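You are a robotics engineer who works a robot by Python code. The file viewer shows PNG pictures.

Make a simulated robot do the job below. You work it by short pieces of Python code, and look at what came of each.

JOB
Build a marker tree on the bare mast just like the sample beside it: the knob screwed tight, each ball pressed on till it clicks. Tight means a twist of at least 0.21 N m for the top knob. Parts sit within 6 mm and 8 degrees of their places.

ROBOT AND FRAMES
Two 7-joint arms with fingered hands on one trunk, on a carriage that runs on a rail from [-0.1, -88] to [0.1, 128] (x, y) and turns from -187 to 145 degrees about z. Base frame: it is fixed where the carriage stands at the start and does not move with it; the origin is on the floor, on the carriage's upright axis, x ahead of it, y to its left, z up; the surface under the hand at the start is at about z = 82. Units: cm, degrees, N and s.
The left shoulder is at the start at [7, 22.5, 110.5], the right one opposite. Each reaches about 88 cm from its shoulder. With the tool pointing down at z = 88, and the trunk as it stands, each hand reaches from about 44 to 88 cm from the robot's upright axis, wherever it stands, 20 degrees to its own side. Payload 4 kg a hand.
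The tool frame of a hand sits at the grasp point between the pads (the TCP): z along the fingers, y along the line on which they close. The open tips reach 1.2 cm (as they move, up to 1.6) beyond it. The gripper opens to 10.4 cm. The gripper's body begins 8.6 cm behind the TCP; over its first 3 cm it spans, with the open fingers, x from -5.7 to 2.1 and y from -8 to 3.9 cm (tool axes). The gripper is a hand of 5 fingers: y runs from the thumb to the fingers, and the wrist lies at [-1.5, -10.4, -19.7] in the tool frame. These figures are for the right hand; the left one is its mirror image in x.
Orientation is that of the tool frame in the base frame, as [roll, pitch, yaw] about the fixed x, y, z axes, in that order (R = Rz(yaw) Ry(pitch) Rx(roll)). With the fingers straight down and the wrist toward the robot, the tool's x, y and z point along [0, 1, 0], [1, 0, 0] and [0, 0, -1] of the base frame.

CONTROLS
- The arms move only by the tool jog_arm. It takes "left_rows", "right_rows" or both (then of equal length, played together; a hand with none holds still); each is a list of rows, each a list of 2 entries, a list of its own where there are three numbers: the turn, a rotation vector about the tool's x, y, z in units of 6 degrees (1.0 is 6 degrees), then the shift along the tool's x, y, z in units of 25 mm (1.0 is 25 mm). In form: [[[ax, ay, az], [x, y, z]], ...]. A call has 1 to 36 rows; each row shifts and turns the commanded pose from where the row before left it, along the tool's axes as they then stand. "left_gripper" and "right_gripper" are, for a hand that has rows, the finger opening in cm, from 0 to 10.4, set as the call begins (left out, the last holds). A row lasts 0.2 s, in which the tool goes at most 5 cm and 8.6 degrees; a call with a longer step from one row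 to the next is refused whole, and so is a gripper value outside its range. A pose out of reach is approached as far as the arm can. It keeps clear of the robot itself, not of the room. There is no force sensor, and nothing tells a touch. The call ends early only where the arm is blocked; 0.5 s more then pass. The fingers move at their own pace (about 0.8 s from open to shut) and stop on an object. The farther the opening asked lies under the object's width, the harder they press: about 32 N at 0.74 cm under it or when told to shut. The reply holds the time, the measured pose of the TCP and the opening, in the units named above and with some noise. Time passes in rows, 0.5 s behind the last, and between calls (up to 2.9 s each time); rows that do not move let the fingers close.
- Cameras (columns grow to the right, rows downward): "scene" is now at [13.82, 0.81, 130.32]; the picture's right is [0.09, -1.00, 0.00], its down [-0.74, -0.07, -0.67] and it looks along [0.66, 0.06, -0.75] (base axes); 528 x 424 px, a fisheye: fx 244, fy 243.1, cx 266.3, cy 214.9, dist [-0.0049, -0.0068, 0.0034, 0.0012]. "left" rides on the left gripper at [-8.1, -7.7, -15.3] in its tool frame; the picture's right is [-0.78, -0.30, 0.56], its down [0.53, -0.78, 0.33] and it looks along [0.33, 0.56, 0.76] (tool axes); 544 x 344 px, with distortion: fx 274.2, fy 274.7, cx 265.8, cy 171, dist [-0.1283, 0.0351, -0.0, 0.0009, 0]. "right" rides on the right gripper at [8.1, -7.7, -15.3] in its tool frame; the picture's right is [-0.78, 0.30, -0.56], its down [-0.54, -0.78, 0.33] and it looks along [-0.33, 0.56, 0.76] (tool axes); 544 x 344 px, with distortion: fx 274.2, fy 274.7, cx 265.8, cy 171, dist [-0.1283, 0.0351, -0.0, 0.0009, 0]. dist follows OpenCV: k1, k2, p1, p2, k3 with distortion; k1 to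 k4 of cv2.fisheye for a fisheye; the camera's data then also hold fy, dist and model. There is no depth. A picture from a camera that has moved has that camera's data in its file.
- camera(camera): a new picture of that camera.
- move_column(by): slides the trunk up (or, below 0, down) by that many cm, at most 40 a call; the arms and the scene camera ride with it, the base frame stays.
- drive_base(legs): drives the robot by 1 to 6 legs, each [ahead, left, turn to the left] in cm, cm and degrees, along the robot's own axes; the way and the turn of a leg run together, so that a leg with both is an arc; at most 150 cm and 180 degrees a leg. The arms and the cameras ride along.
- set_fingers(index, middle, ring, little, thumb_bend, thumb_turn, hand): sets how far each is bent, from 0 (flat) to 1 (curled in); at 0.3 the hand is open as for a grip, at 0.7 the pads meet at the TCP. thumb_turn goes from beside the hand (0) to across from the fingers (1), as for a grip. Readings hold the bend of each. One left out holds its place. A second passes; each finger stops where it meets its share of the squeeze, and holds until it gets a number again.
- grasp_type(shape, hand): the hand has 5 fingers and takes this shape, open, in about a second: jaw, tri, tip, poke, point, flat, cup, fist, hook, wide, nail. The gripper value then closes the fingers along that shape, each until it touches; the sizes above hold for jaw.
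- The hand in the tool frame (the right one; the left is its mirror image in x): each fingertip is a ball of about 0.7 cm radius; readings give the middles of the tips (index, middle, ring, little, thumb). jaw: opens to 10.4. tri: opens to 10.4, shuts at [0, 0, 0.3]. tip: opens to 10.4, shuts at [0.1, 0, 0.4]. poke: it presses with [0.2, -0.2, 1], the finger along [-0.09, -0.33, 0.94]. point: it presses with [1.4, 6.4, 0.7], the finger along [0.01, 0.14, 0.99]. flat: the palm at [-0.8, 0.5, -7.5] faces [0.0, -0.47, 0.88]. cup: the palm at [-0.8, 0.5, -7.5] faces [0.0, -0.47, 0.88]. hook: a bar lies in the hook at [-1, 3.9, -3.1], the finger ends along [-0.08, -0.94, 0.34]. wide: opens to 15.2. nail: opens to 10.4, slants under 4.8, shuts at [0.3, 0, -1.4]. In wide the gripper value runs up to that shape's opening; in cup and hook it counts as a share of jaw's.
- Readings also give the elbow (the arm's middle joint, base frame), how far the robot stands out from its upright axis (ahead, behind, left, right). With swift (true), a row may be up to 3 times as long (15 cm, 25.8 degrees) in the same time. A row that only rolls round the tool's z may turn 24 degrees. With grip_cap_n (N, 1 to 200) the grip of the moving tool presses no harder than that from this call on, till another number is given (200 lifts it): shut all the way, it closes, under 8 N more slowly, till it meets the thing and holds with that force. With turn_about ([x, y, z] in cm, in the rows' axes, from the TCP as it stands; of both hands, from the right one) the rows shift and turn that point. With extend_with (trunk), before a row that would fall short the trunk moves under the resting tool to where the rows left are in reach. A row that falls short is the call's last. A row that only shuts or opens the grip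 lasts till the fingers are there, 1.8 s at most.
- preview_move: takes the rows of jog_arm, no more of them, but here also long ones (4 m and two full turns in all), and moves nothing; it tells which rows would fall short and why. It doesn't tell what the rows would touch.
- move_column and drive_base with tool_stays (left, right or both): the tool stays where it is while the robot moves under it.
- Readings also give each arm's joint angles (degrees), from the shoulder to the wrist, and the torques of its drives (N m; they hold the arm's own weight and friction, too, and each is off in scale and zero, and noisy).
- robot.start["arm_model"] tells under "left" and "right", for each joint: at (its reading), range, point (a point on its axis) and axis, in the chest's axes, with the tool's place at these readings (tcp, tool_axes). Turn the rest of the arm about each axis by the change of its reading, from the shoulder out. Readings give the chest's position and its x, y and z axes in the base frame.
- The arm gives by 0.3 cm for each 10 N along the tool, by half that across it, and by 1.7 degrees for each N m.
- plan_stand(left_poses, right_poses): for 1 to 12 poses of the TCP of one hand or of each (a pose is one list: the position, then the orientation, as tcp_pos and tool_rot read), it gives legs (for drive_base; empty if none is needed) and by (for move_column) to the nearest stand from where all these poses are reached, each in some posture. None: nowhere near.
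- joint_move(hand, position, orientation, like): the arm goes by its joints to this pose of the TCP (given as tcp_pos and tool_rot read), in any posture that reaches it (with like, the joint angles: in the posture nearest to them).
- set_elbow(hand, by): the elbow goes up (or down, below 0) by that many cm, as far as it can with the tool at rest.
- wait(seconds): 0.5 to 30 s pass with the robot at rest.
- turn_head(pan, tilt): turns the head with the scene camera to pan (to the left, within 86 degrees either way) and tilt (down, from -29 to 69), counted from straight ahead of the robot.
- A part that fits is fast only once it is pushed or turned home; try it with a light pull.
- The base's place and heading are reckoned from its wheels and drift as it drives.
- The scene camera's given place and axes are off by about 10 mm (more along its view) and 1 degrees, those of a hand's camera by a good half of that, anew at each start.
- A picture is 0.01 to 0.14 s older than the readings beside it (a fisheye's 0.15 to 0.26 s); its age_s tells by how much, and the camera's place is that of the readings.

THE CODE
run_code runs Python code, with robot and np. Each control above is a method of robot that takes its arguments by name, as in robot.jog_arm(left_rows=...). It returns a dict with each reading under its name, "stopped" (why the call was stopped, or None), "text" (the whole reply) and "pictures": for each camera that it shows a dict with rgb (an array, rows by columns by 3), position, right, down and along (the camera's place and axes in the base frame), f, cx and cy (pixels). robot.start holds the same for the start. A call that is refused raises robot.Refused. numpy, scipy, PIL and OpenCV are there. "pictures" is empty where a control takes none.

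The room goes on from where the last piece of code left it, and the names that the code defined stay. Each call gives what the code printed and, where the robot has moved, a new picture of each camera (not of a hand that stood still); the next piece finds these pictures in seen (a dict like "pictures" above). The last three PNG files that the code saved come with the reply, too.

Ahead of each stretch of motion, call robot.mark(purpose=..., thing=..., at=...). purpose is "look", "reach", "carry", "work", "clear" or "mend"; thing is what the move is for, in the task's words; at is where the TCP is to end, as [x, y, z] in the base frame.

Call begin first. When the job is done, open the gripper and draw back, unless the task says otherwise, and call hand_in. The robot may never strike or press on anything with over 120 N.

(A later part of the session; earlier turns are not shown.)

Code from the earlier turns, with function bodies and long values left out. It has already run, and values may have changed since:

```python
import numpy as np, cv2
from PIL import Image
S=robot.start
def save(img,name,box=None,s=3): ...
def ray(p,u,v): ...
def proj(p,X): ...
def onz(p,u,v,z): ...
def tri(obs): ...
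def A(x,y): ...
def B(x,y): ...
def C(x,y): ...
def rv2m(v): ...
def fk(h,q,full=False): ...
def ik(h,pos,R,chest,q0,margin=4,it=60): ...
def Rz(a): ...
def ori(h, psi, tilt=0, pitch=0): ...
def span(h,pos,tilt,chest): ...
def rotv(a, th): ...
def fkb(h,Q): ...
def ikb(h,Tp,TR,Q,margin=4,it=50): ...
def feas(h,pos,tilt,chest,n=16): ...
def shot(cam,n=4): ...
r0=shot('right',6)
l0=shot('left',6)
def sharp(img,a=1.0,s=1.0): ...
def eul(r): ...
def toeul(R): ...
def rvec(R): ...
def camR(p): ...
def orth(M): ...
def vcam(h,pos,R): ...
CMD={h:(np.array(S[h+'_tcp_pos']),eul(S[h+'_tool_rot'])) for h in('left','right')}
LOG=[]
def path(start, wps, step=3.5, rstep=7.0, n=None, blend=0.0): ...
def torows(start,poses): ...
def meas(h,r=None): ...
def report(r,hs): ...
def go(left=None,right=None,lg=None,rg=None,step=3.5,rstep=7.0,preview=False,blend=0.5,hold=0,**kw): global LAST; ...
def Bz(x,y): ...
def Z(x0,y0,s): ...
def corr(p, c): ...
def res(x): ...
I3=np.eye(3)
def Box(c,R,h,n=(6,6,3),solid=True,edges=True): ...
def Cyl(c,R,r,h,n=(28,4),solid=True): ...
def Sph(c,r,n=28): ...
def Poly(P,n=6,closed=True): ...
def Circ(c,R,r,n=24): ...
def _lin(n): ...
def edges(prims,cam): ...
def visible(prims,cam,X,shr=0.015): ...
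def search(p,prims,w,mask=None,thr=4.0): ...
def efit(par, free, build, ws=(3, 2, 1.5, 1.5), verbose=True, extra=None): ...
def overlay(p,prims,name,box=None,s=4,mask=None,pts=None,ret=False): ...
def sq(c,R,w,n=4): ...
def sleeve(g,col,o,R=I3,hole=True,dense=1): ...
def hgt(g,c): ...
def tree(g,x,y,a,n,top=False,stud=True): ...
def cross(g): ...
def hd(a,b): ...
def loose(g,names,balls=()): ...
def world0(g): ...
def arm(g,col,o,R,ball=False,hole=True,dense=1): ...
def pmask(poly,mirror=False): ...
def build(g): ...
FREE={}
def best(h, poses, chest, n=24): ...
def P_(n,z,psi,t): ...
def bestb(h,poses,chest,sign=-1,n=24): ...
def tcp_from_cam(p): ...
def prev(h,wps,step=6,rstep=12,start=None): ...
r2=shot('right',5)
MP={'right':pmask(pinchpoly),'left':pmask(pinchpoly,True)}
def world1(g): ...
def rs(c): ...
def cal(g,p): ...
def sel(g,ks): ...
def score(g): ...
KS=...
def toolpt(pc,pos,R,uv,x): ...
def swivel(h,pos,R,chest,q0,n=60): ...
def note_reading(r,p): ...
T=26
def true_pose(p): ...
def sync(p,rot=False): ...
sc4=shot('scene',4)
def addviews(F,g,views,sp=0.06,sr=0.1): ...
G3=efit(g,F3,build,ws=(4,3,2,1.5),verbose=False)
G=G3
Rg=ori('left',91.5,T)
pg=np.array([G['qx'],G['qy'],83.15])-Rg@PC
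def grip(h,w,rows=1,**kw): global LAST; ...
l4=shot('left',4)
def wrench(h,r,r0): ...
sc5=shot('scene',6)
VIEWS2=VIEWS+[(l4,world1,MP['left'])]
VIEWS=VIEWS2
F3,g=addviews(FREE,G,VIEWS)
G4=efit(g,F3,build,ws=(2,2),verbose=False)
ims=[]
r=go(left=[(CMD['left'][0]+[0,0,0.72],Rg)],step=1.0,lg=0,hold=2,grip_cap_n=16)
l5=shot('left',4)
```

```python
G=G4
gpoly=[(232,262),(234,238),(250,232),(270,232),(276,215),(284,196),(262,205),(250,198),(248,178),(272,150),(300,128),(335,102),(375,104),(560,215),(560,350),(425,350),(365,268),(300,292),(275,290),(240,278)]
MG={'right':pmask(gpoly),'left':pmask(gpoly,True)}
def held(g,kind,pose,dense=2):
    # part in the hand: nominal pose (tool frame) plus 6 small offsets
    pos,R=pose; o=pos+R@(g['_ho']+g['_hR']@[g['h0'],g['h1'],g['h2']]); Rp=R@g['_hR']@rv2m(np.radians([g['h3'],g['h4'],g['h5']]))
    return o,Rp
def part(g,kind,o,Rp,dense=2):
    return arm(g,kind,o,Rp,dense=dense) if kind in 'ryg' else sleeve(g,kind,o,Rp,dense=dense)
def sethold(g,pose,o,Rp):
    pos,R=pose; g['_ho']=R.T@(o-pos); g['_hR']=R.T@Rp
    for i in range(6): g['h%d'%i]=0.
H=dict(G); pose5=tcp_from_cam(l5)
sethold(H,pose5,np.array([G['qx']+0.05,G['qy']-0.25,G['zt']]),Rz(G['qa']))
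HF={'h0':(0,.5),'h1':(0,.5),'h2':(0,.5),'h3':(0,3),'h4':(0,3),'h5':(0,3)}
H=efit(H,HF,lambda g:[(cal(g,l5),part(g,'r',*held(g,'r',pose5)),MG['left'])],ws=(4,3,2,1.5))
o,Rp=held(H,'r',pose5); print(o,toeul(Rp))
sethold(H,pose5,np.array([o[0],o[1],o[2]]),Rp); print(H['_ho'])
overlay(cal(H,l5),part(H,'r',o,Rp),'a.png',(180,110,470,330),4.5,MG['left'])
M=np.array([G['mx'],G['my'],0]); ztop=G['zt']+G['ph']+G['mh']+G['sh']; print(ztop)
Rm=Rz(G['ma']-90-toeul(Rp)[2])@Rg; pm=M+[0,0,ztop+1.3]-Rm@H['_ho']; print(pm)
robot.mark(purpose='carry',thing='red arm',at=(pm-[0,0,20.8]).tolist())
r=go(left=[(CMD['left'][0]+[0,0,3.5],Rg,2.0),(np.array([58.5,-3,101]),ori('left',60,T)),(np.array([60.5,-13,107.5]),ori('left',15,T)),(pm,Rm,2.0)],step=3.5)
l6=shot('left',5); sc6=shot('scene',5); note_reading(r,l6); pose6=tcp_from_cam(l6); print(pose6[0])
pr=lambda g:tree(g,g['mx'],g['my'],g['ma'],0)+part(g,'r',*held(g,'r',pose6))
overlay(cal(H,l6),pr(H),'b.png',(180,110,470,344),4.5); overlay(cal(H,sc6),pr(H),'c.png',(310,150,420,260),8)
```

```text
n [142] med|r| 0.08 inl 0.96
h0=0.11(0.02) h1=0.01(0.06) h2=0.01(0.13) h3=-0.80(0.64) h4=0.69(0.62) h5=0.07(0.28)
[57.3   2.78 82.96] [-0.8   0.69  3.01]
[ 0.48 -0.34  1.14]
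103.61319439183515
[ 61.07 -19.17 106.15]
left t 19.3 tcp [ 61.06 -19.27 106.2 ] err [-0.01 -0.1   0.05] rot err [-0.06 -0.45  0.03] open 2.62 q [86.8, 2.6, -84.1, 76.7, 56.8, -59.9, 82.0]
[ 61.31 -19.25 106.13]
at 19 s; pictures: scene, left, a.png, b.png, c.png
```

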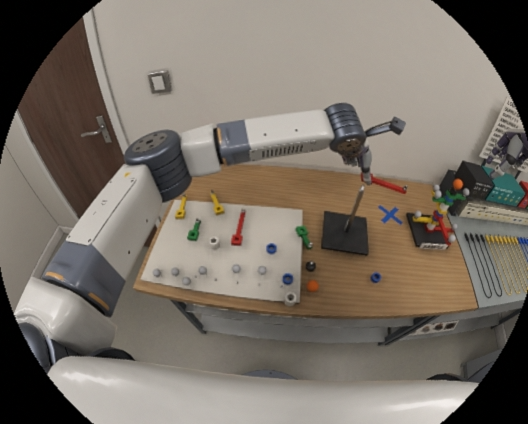

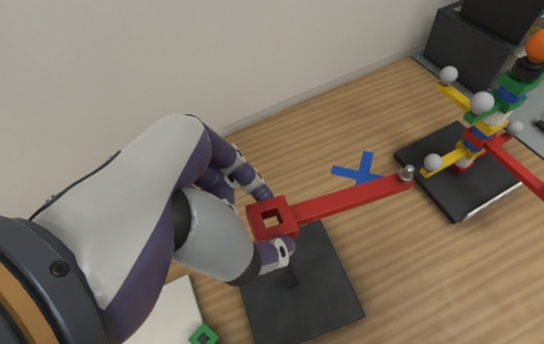

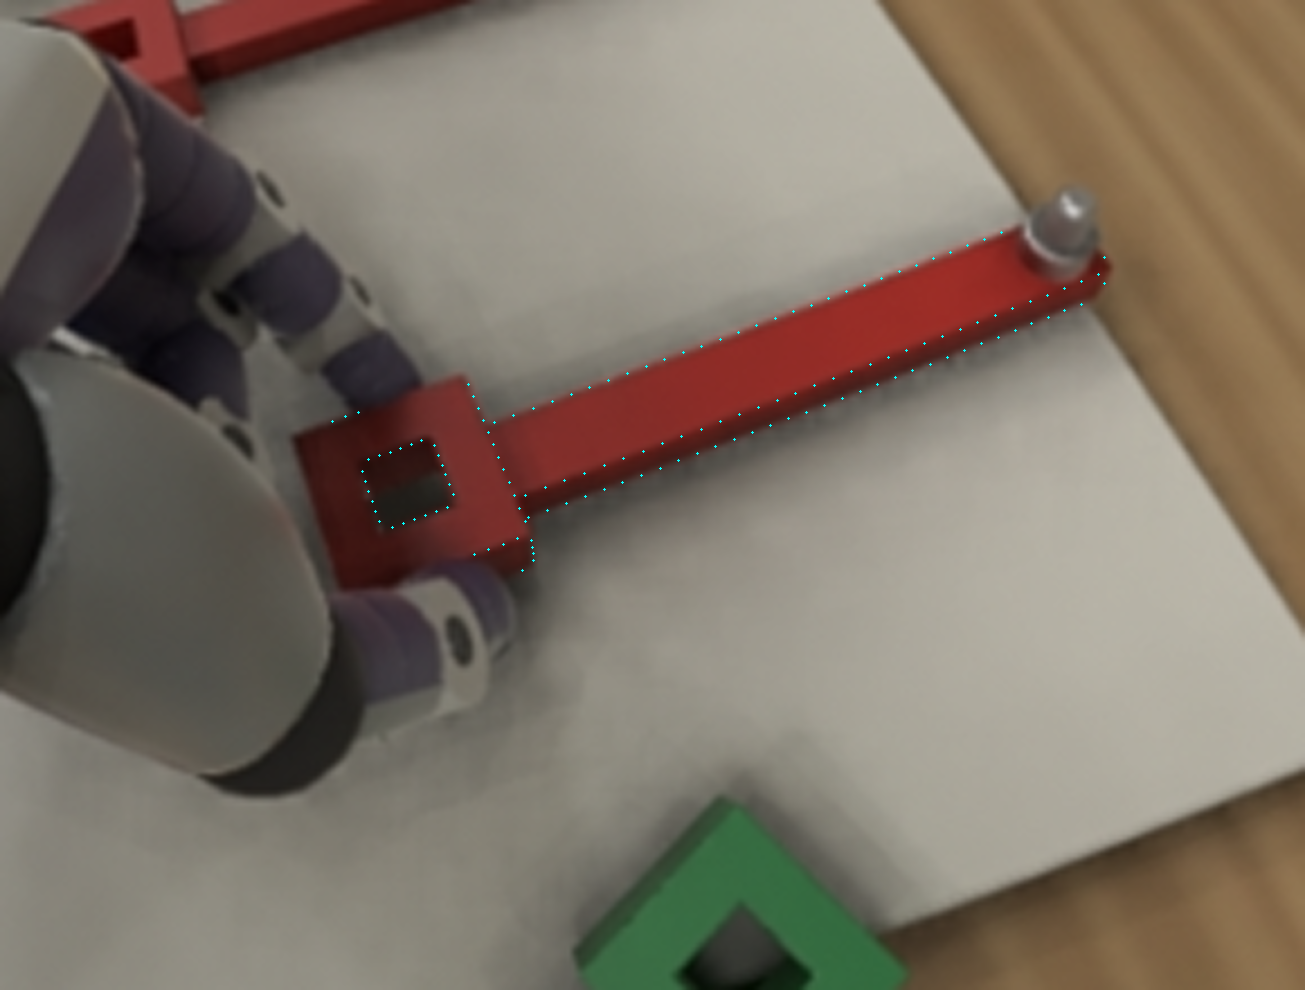

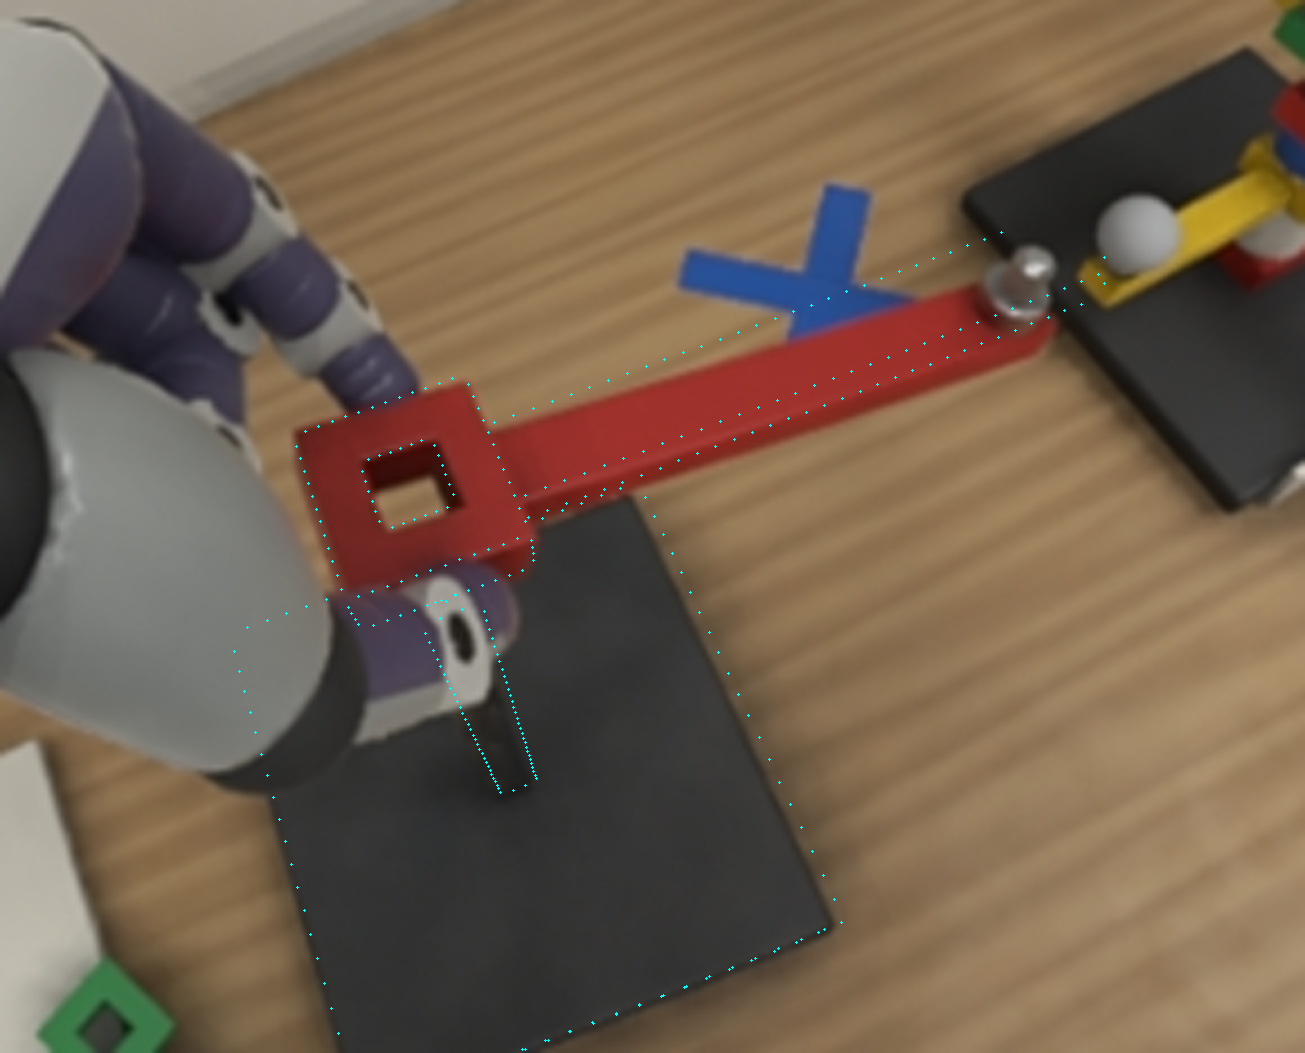

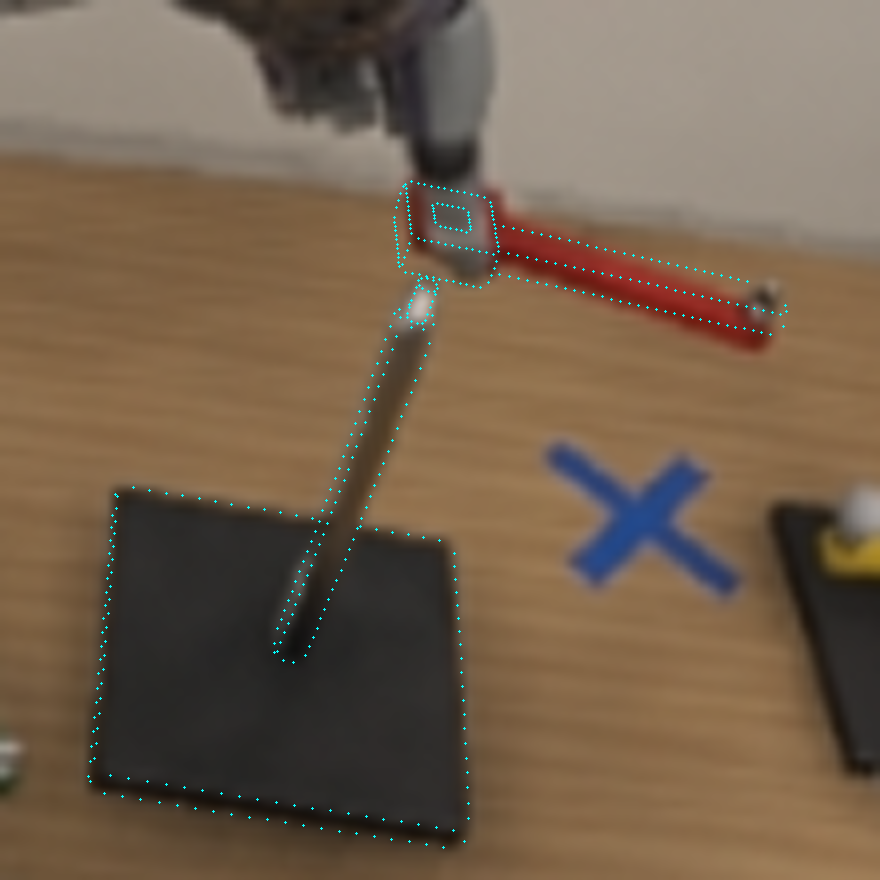

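```python
gpoly=[(232,262),(234,238),(250,231),(274,229),(279,215),(284,196),(290,190),(276,194),(262,200),(250,196),(248,178),(272,150),(300,128),(335,102),(375,104),(560,215),(560,350),(425,350),(365,268),(300,292),(275,290),(240,278)]
gpoly=[(232,262),(234,238),(250,231),(272,237),(279,239),(292,205),(262,193),(250,192),(248,178),(272,150),(300,128),(335,102),(375,104),(560,215),(560,350),(425,350),(365,268),(300,292),(275,290),(240,278)]
MG={'right':pmask(gpoly),'left':pmask(gpoly,True)}
def vfree(p,sp,sr): return {'v%s%d'%(p['id'],i):(0,sp if i<3 else sr) for i in range(6)}
def initv(g,F):
    for k in F: g.setdefault(k,0.)
l6['id']='l6'; sc6['id']='sc6'
def stat(g,names): return tree(g,g['mx'],g['my'],g['ma'],0)+tree(g,g['sx'],g['sy'],g['sa'],11,True)+cross(g)+loose(g,names)
def capmask(p,pos,R,h,tips=None):
    # rough silhouette of the hand in another camera
    s=1 if h=='right' else -1; m=np.zeros(p['rgb'].shape[:2],np.uint8)
    caps=[((0,-2.1,.3),(0,-3.6,-2),1.05),((0,-3.6,-2),(0,-3.6,-8),1.9),((0,2,.3),(.3,3.2,-3),1.0),((.3,3.2,-3),(.8,3,-7),1.2),((-1.5,1,-4),(-4,1,-5),2.6),((-1.5,0,-8),(-1.5,-7,-15),4.2),((-1.5,-7,-15),(-1.5,-10.4,-19.7),5.5)]
    for a,b,r in caps:
        for t in np.linspace(0,1,8):
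            X=pos+R@((np.array(a)*(1-t)+np.array(b)*t)*[s,1,1]); uv=proj(p,X)[0]
            cv2.circle(m,(int(round(uv[0])),int(round(uv[1]))),int(round(r*p['f']/np.linalg.norm(X-p['position'])*1.08)),1,-1)
    return m>0
H['h4']=8.
m6=capmask(cal(H,sc6),*pose6,'left'); m6[:200,:260]=True; m6[:,:170]=True; m6[:185,480:]=True
F={**{k:(v[0],v[1]*(4 if k=='h4' else 1)) for k,v in HF.items()},**vfree(l6,0.5,0.5),**vfree(sc6,0.1,0.1)}; initv(H,F)
names=['g2','b3','kn','b1','b2','w2','r2']
def b6(g):
    cl=cal(g,l6); 
    # the part rides with the hand camera
    c0=cal({k:v for k,v in g.items() if not k.startswith('vl6')},l6); dR=camR(cl)@camR(c0).T
    pose=(cl['position']+dR@(pose6[0]-c0['position']),dR@pose6[1])
    o,Rp=held(g,'r',pose); P=stat(g,names)+part(g,'r',o,Rp); b6.o=(o,Rp,pose)
    return [(cl,P,MG['left']),(cal(g,sc6),P,m6)]
H=efit(H,F,b6,ws=(5,4,3,2,1.5)); out=b6(H); print(b6.o[0],toeul(b6.o[1]),b6.o[2][0],pose6[0],M)
overlay(out[0][0],out[0][1],'a.png',(170,30,544,344),3.6,MG['left']); overlay(out[1][0],out[1][1],'b.png',(310,150,420,260),8,m6)
```

```text
n [882, 1472] med|r| 0.21 inl 0.84
h0=-0.18(0.01) h1=-0.13(0.03) h2=0.24(0.06) h3=1.07(0.69) h4=9.40(0.42) h5=0.89(0.23) vl60=-0.13(0.04) vl61=-0.42(0.05) vl62=-0.22(0.02) vl63=0.07(0.05) vl64=0.40(0.06) vl65=0.14(0.03) vsc60=0.04(0.05) vsc61=0.03(0.07) vsc62=0.03(0.04) vsc63=-0.00(0.05) vsc64=-0.02(0.04) vsc65=0.02(0.02)
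[ 61.07 -19.27 105.56] [  0.86   9.95 -95.35] [ 61.52 -19.42 106.55] [ 61.31 -19.25 106.13] [ 60.72 -19.2    0.  ]
at 19 s; pictures: a.png, b.png
```

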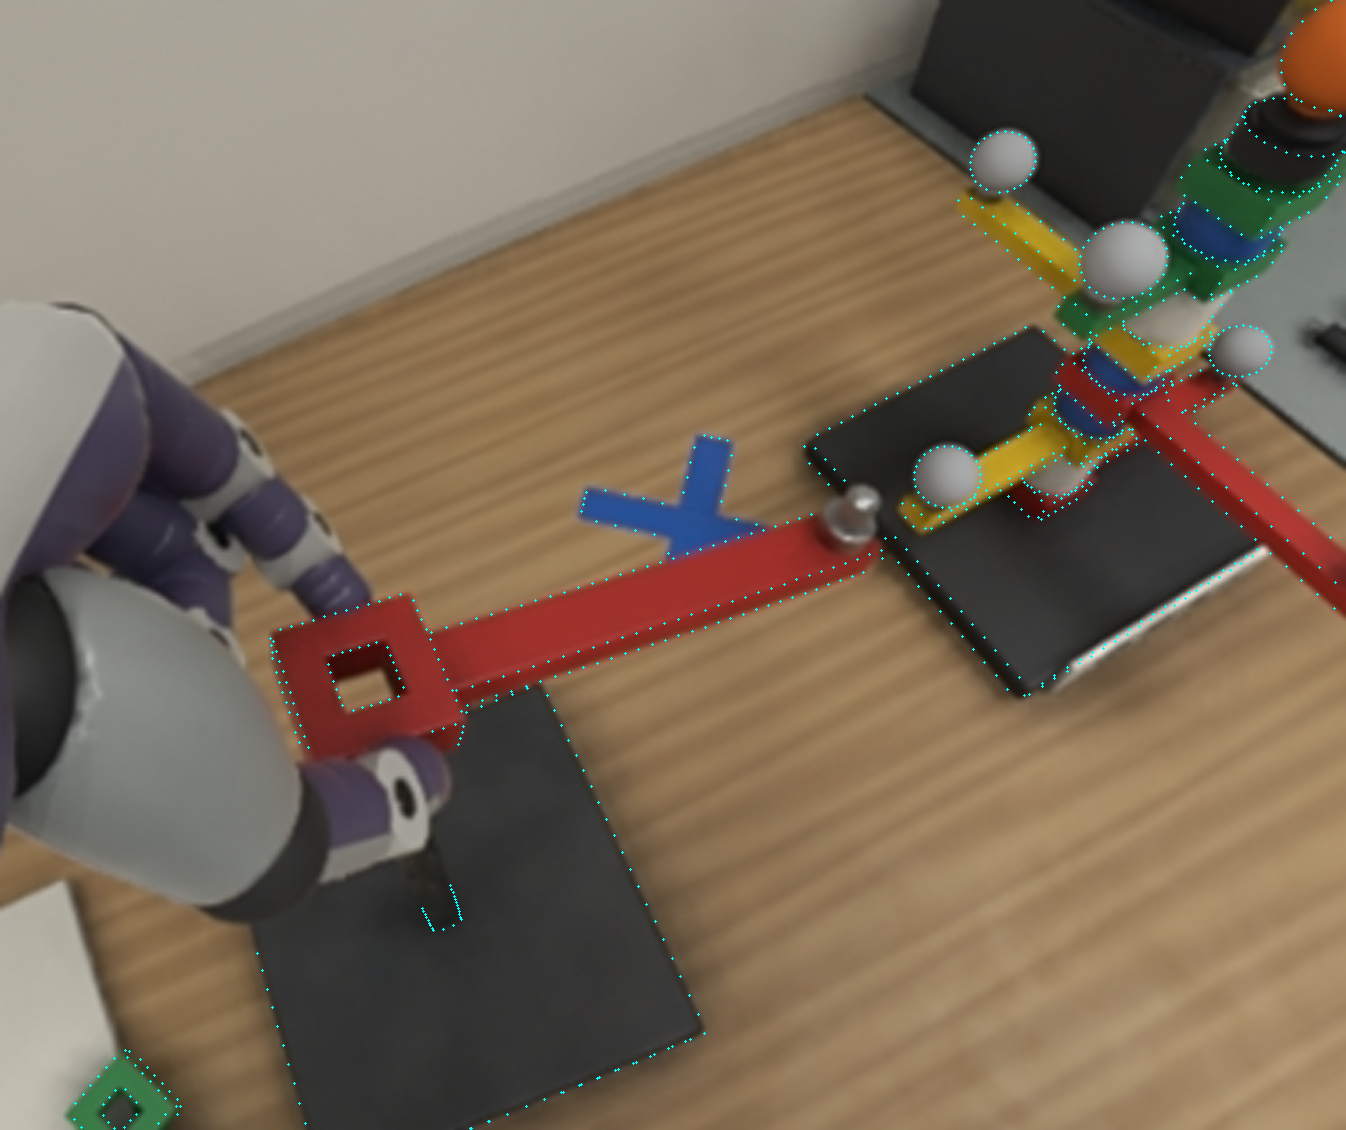

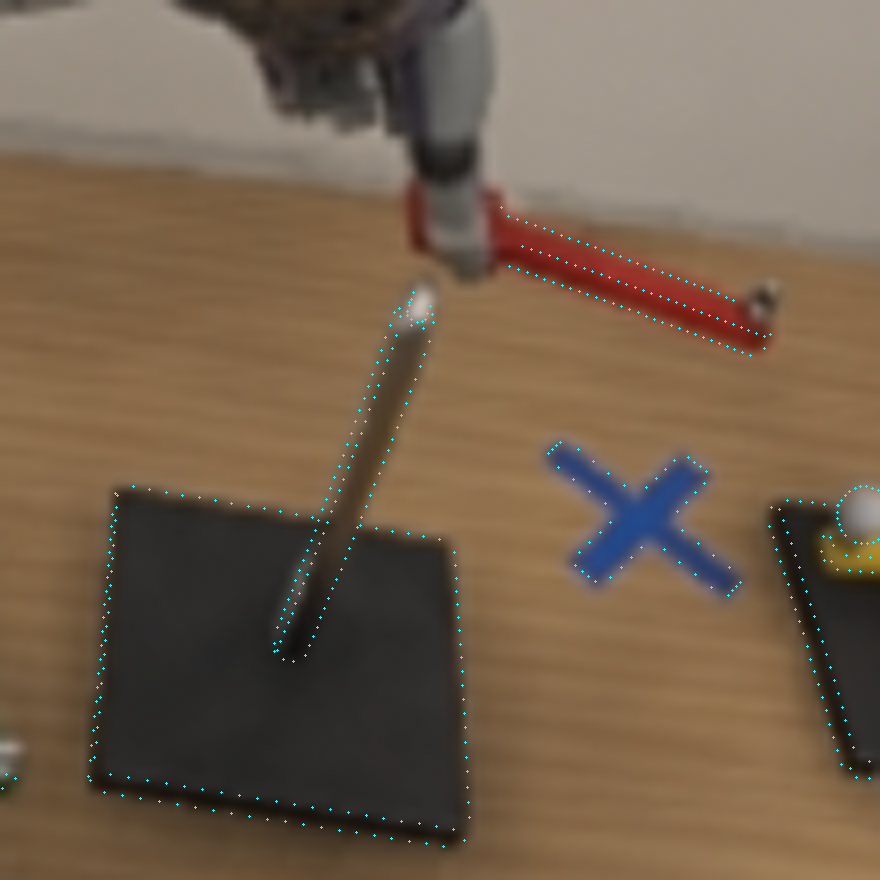

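```python
NV=[0]
def tag(p):
    if 'id' not in p: NV[0]+=1; p['id']='p%d_'%NV[0]
    return p
def carry_v(g,p,last):
    # start a new view's pose correction from the last one (kept in base axes)
    tag(p); Rc=orth(camR(p))
    if last is None: v=np.zeros(6)
    else:
        Rl=orth(camR(last)); w=np.array([g['v%s%d'%(last['id'],i)] for i in range(6)]); v=np.r_[Rc.T@Rl@w[:3],Rc.T@Rl@w[3:]]
    for i in range(6): g['v%s%d'%(p['id'],i)]=float(v[i])
    return v
def handpose(g,p):
    # hand pose in the world model, riding with the corrected camera
    q=dict(p); q.pop('id'); c0=cal(g,q); cl=cal(g,p); dR=camR(cl)@camR(c0).T; pos,R=tcp_from_cam(p)
    return cl['position']+dR@(pos-c0['position']),dR@R
def rehold(g):
    o=g['_ho']+g['_hR']@[g['h0'],g['h1'],g['h2']]; g['_hR']=g['_hR']@rv2m(np.radians([g['h3'],g['h4'],g['h5']])); g['_ho']=o
    for i in range(6): g['h%d'%i]=0.
def aim(h,o,Rp,ptrue,o2,R2):
    dR=R2@Rp.T; return CMD[h][0]+(o2-o)+(dR-I3)@(ptrue-o),dR@CMD[h][1]
rehold(H)
o,Rp,pose=b6.o
Rt=Rz(G['ma']-90)
tp,tR=aim('left',o,Rp,pose[0],M+[0,0,ztop+0.35],Rt)
r=go(left=[(tp,tR)],step=1.0,rstep=4,lg=0,grip_cap_n=28)
l7=shot('left',5); sc7=shot('scene',5)
def look_held(g,p,last,kind,statf,mask,sc=None,sclast=None,sp=0.2,sr=0.2,hs=(0.2,3),ws=(4,3,2,1.5),extraF={},verbose=True):
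    g=dict(g); v=carry_v(g,p,last); F={'v%s%d'%(p['id'],i):(v[i],sp if i<3 else sr) for i in range(6)}
    if kind:
        F.update({'h%d'%i:(0,hs[0] if i<3 else hs[1]) for i in range(5 if kind not in 'ryg' else 6)})
    F.update(extraF)
    if sc is not None:
        v=carry_v(g,sc,sclast); F.update({'v%s%d'%(sc['id'],i):(v[i],0.1) for i in range(6)})
        ms=capmask(cal(g,sc),*handpose(g,p),p['cam'])|SCM
    def bld(g):
        P=statf(g)+(part(g,kind,*held(g,kind,handpose(g,p))) if kind else [])
        return [(cal(g,p),P,mask)]+([(cal(g,sc),P,ms)] if sc is not None else [])
    g=efit(g,F,bld,ws=ws,verbose=verbose); out=bld(g); pose=handpose(g,p)
    if kind:
        rehold(g); o,Rp=held(g,kind,pose)
        print('part',o,toeul(Rp),'off mast',o[:2]-[g['mx'],g['my']],'hand corr',pose[0]-tcp_from_cam(p)[0])
        return g,o,Rp,pose,out
    print('hand corr',pose[0]-tcp_from_cam(p)[0]); return g,None,None,pose,out
SCM=np.zeros((424,528),bool); SCM[:200,:260]=True; SCM[:,:170]=True; SCM[:185,480:]=True
st1=lambda g:stat(g,['g2','b3','kn'])
H,o,Rp,pose,out=look_held(H,l7,l6,'r',st1,MG['left'],sc7,sc6)
overlay(out[0][0],out[0][1],'a.png',(200,130,440,344),5.5,MG['left']); overlay(out[1][0],out[1][1],'b.png',(330,160,420,230),12)
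```

```text
left t 20.5 tcp [ 60.84 -19.07 104.58] err [ 0.08 -0.14  0.03] rot err [-0.04 -0.11  0.04] open 2.59 q [81.7, 7.4, -83.1, 80.6, 55.2, -51.1, 85.5]
n [921, 1223] med|r| 0.22 inl 0.83
vp1_0=-0.12(0.04) vp1_1=-0.42(0.04) vp1_2=-0.03(0.02) vp1_3=0.14(0.05) vp1_4=0.26(0.06) vp1_5=0.06(0.03) h0=0.03(0.02) h1=0.06(0.03) h2=-0.07(0.05) h3=1.29(0.64) h4=1.77(0.41) h5=-0.35(0.20) vp2_0=0.06(0.06) vp2_1=0.01(0.07) vp2_2=0.08(0.06) vp2_3=-0.00(0.05) vp2_4=-0.03(0.05) vp2_5=0.02(0.03)
part [ 60.76 -19.2  103.85] [  1.     1.84 -96.17] off mast [ 0.04 -0.  ] hand corr [ 0.35 -0.12  0.29]
at 21 s; pictures: scene, left, a.png, b.png
```

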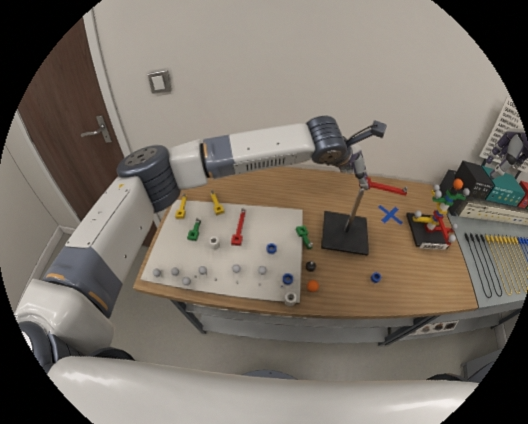

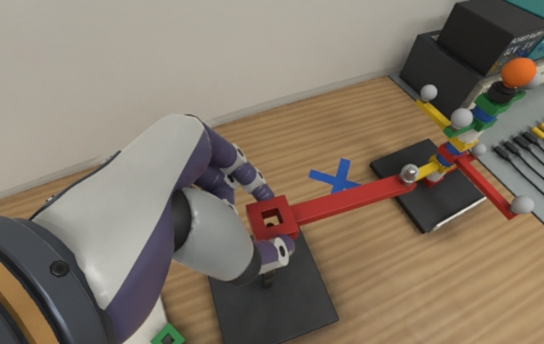

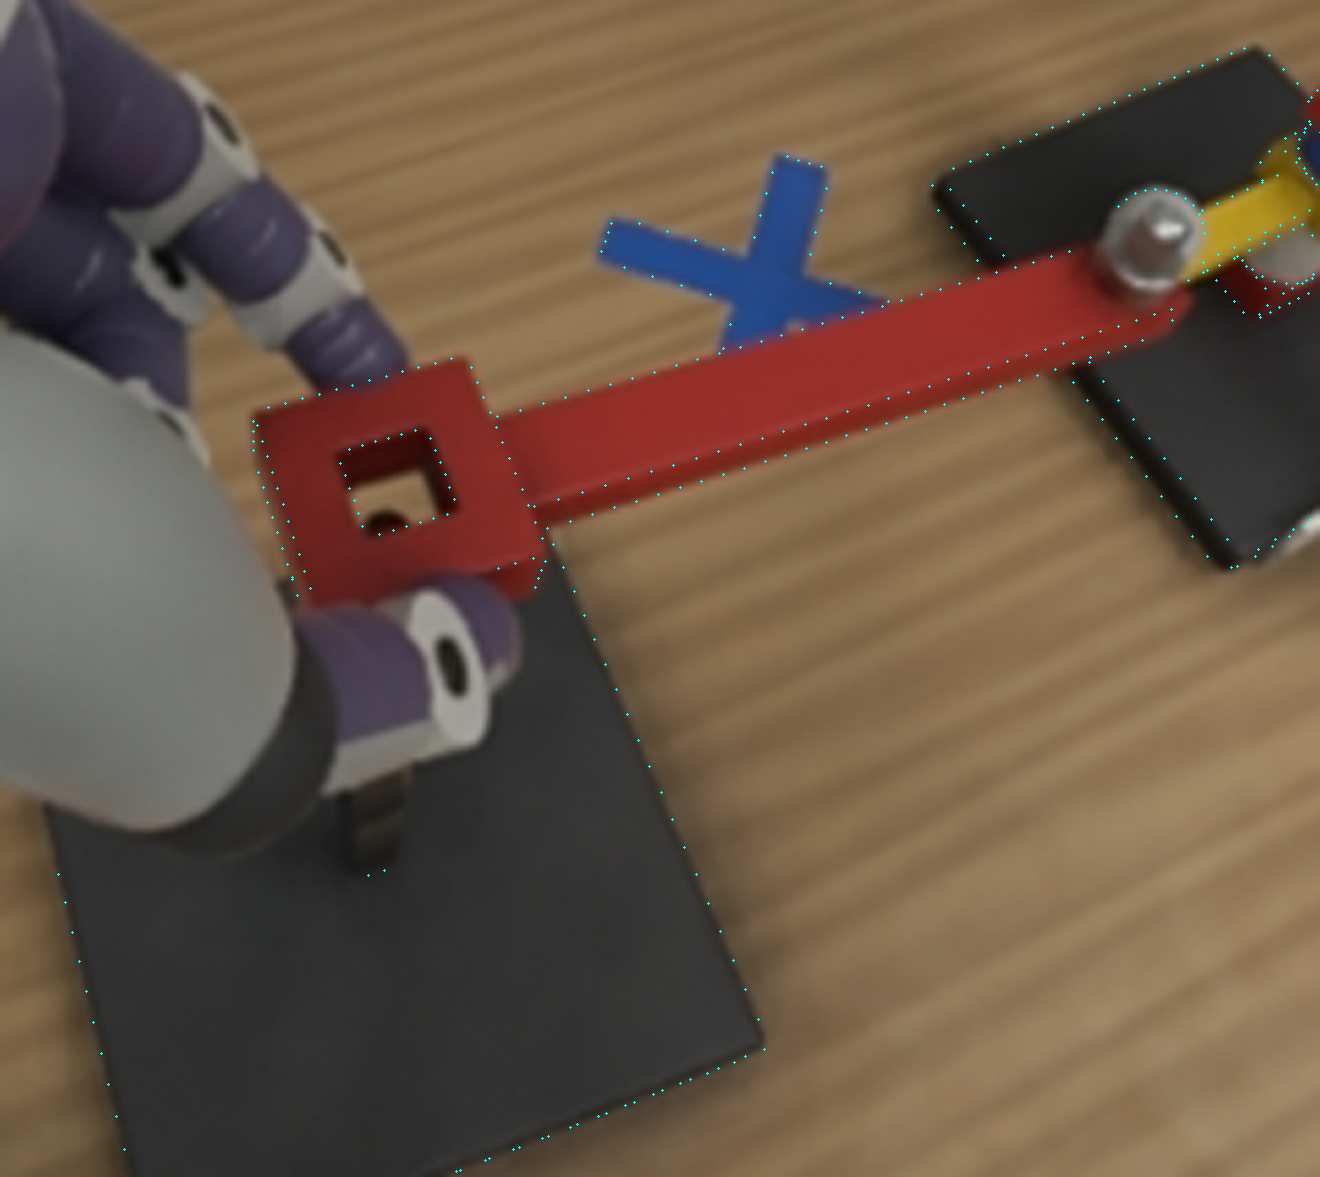

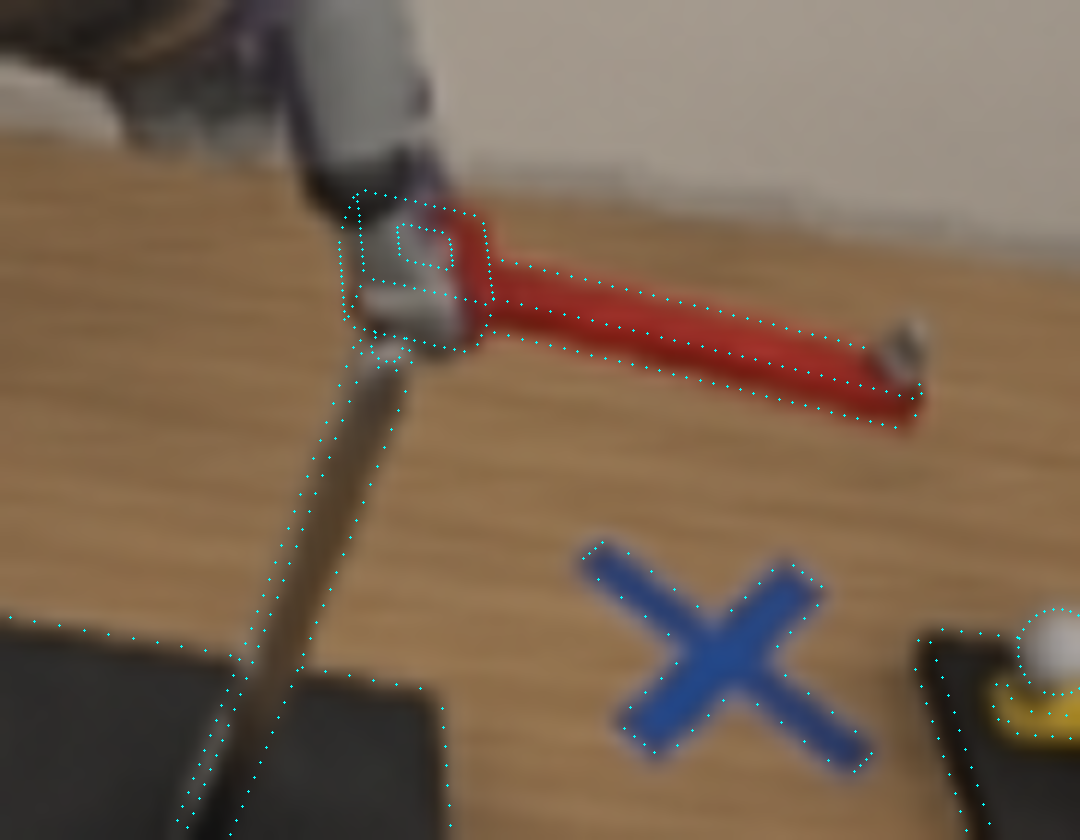

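```python
def studp(g):
    z=g['zt']+g['ph']+g['mh']; c=np.array([g['mx'],g['my'],z]); return [Circ(c+[0,0,g['sh']],I3,g['sr'],16),sq(c,Rz(g['ma']),g['mw'],5)]
overlay(out[0][0],studp(H),'a.png',(245,190,305,250),14)
zsh=G['zt']+G['ph']+G['mh']
tp,tR=aim('left',o,Rp,pose[0],M+[0,0,zsh+0.45],Rt)
r=go(left=[(tp,tR)],step=1.0,rstep=4)
l8=shot('left',5)
H,o,Rp,pose,out=look_held(H,l8,l7,'r',st1,MG['left'],ws=(3,2,1.5)); print(zsh,r['left_joint torques'])
overlay(out[0][0],studp(H)+[sq(o+Rp@[0,0,H['hh']],Rp,H['ow'])],'b.png',(245,190,305,250),14)
```

```text
left t 21.5 tcp [ 60.65 -18.96 103.32] err [-0.09 -0.07 -0.  ] rot err [-0.19 -0.11  0.35] open 2.59 q [79.7, 7.9, -82.8, 80.7, 54.0, -49.5, 86.8]
n [912] med|r| 0.21 inl 0.82
vp3_0=-0.09(0.05) vp3_1=-0.42(0.05) vp3_2=-0.12(0.02) vp3_3=0.11(0.05) vp3_4=0.35(0.06) vp3_5=0.10(0.03) h0=-0.01(0.02) h1=-0.02(0.03) h2=0.05(0.07) h3=0.17(0.68) h4=-0.86(0.51) h5=-0.37(0.21)
part [ 60.68 -19.22 102.68] [  0.3   -1.   -95.95] off mast [-0.04 -0.03] hand corr [ 0.28 -0.14  0.35]
102.17760558764218 [12.54, -0.75, 9.33, 1.4, -0.6, 1.18, 0.14]
at 21 s; pictures: scene, left, a.png, b.png
```

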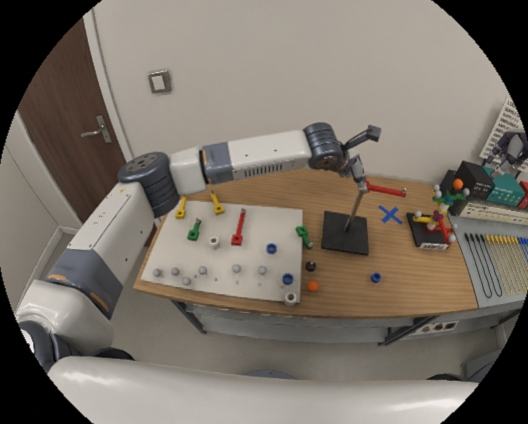

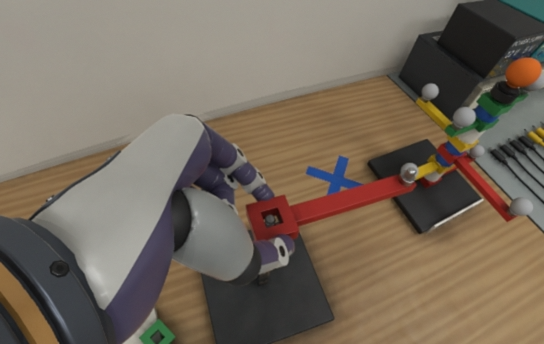

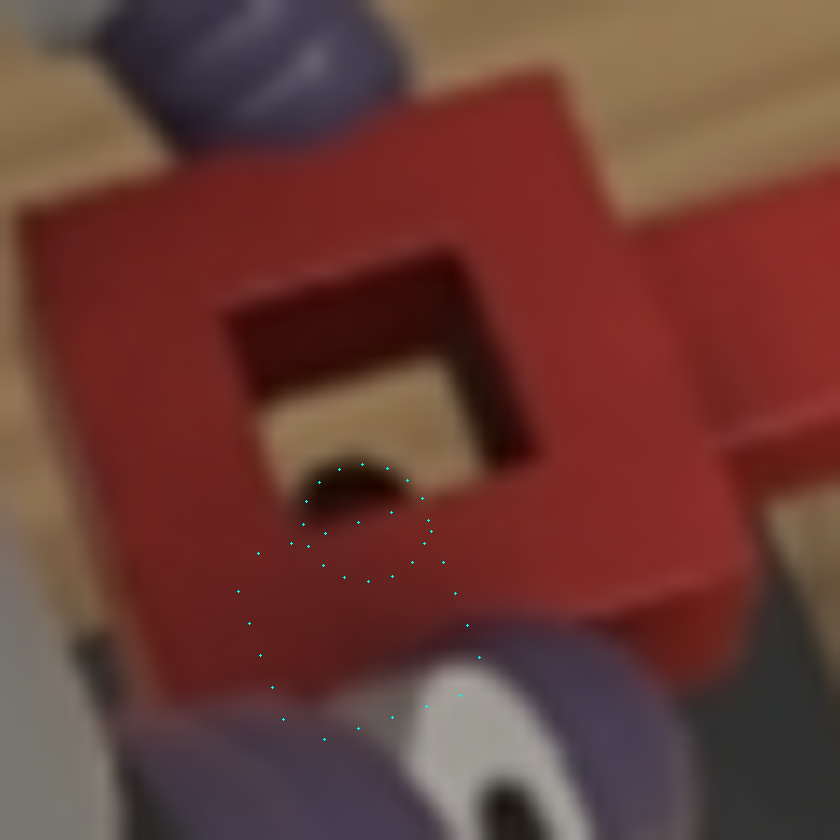

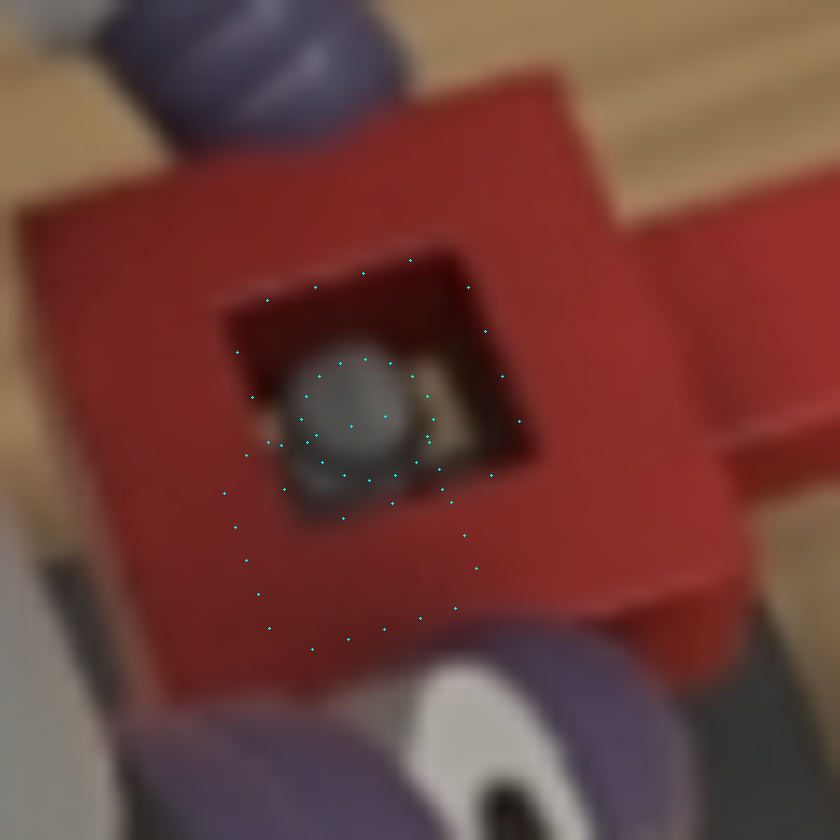

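```python
tp,tR=aim('left',o,Rp,pose[0],M+[0.03,0.07,zsh+0.3],Rz(G['ma']-90)@rv2m(np.radians([0,-0.3,0])))
r=go(left=[(tp,tR,0.4),(tp-[0,0,1.1],tR,0.5)],blend=0)
l9=shot('left',5)
H,o,Rp,pose,out=look_held(H,l9,l8,'r',st1,MG['left'],ws=(3,2,1.5)); print(zsh,r['left_joint torques'],r['left_fingertips'][0],r['left_fingertips'][4])
overlay(out[0][0],studp(H)+[sq(o+Rp@[0,0,H['hh']],Rp,H['ow'])],'b.png',(245,190,305,250),14)
```

```text
left t 22.6 tcp [ 60.78 -18.98 102.09] err [-0.04 -0.17  0.07] rot err [-0.1  -0.26  0.19] open 2.59 q [78.7, 7.6, -83.4, 79.8, 53.2, -49.1, 86.4]
n [913] med|r| 0.23 inl 0.82
vp4_0=0.00(0.03) vp4_1=-0.42(0.03) vp4_2=-0.05(0.02) vp4_3=0.19(0.04) vp4_4=0.40(0.04) vp4_5=0.07(0.03) h0=0.02(0.02) h1=-0.00(0.03) h2=0.02(0.07) h3=-0.63(0.71) h4=0.63(0.51) h5=0.58(0.21)
part [ 60.81 -19.16 101.31] [ -0.49   0.38 -95.34] off mast [0.09 0.04] hand corr [ 0.29 -0.27  0.31]
102.17760558764218 [12.3, -2.19, 9.37, 1.62, -0.4, 1.08, -0.04] [-0.11, 1.8, 0.41] [-0.14, -2.13, 0.33]
at 23 s; pictures: scene, left, b.png
```

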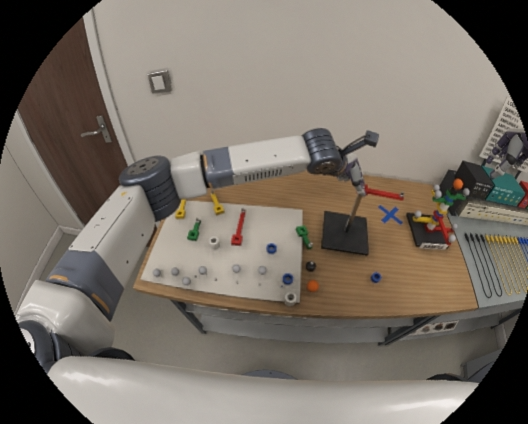

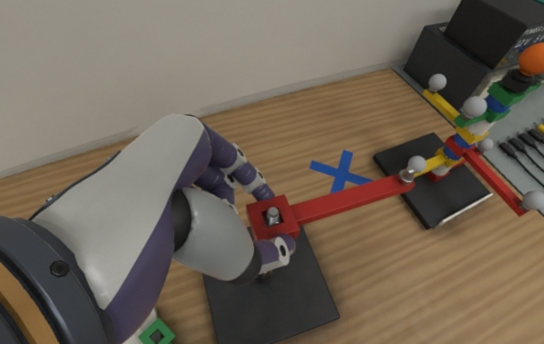

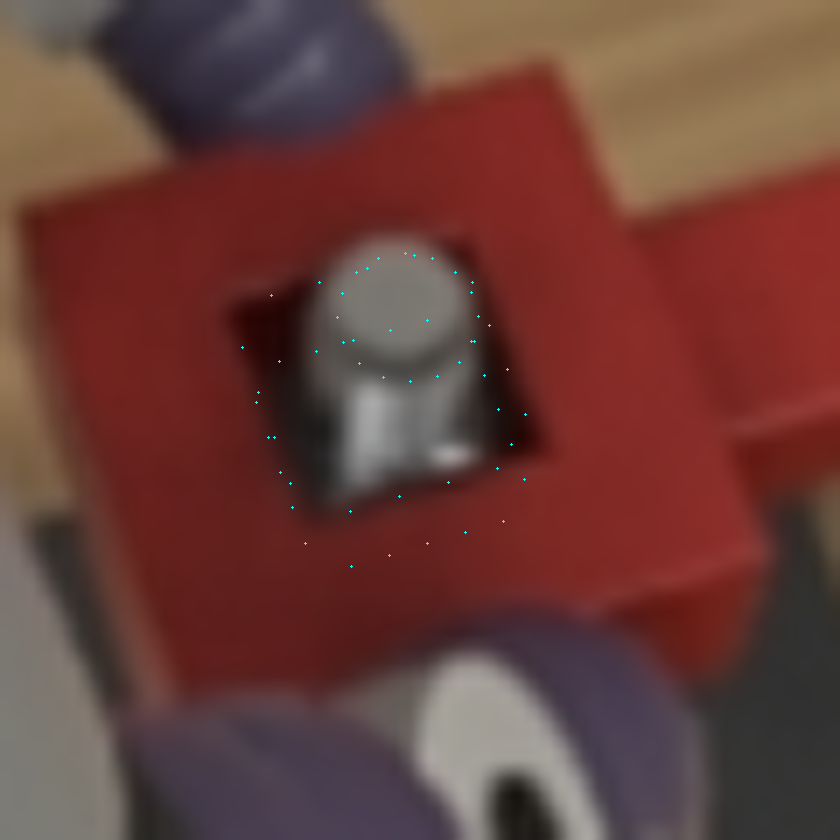

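```python
r=go(left=[(CMD['left'][0]-[0,0,7.5],CMD['left'][1])],step=1.4)
l10=shot('left',5); sc10=shot('scene',4)
H,o,Rp,pose,out=look_held(H,l10,l9,'r',st1,MG['left'],ws=(4,3,2,1.5)); print(r['left_joint torques'],r['left_fingertips'][0],r['left_fingertips'][4])
overlay(out[0][0],out[0][1]+studp(H),'a.png',(180,90,440,344),5)
```

```text
left t 24.4 tcp [ 60.79 -18.95  94.66] err [-0.03 -0.14  0.14] rot err [-0.12 -0.5   0.27] open 2.46 q [71.2, 6.8, -86.0, 76.0, 46.3, -42.7, 86.9]
n [786] med|r| 0.23 inl 0.81
vp5_0=0.02(0.02) vp5_1=-0.43(0.02) vp5_2=-0.07(0.02) vp5_3=-0.01(0.04) vp5_4=0.14(0.03) vp5_5=0.18(0.02) h0=-0.01(0.02) h1=0.00(0.04) h2=0.12(0.08) h3=0.96(0.80) h4=0.33(0.49) h5=-0.16(0.20)
part [ 60.74 -19.17  94.08] [  0.55   0.83 -95.46] off mast [0.02 0.02] hand corr [ 0.26 -0.17  0.3 ]
[11.95, -2.2, 7.96, 1.71, -0.35, 0.52, 0.01] [-0.03, 1.84, 0.41] [-0.13, -1.99, 0.21]
at 24 s; pictures: scene, left, a.png
```

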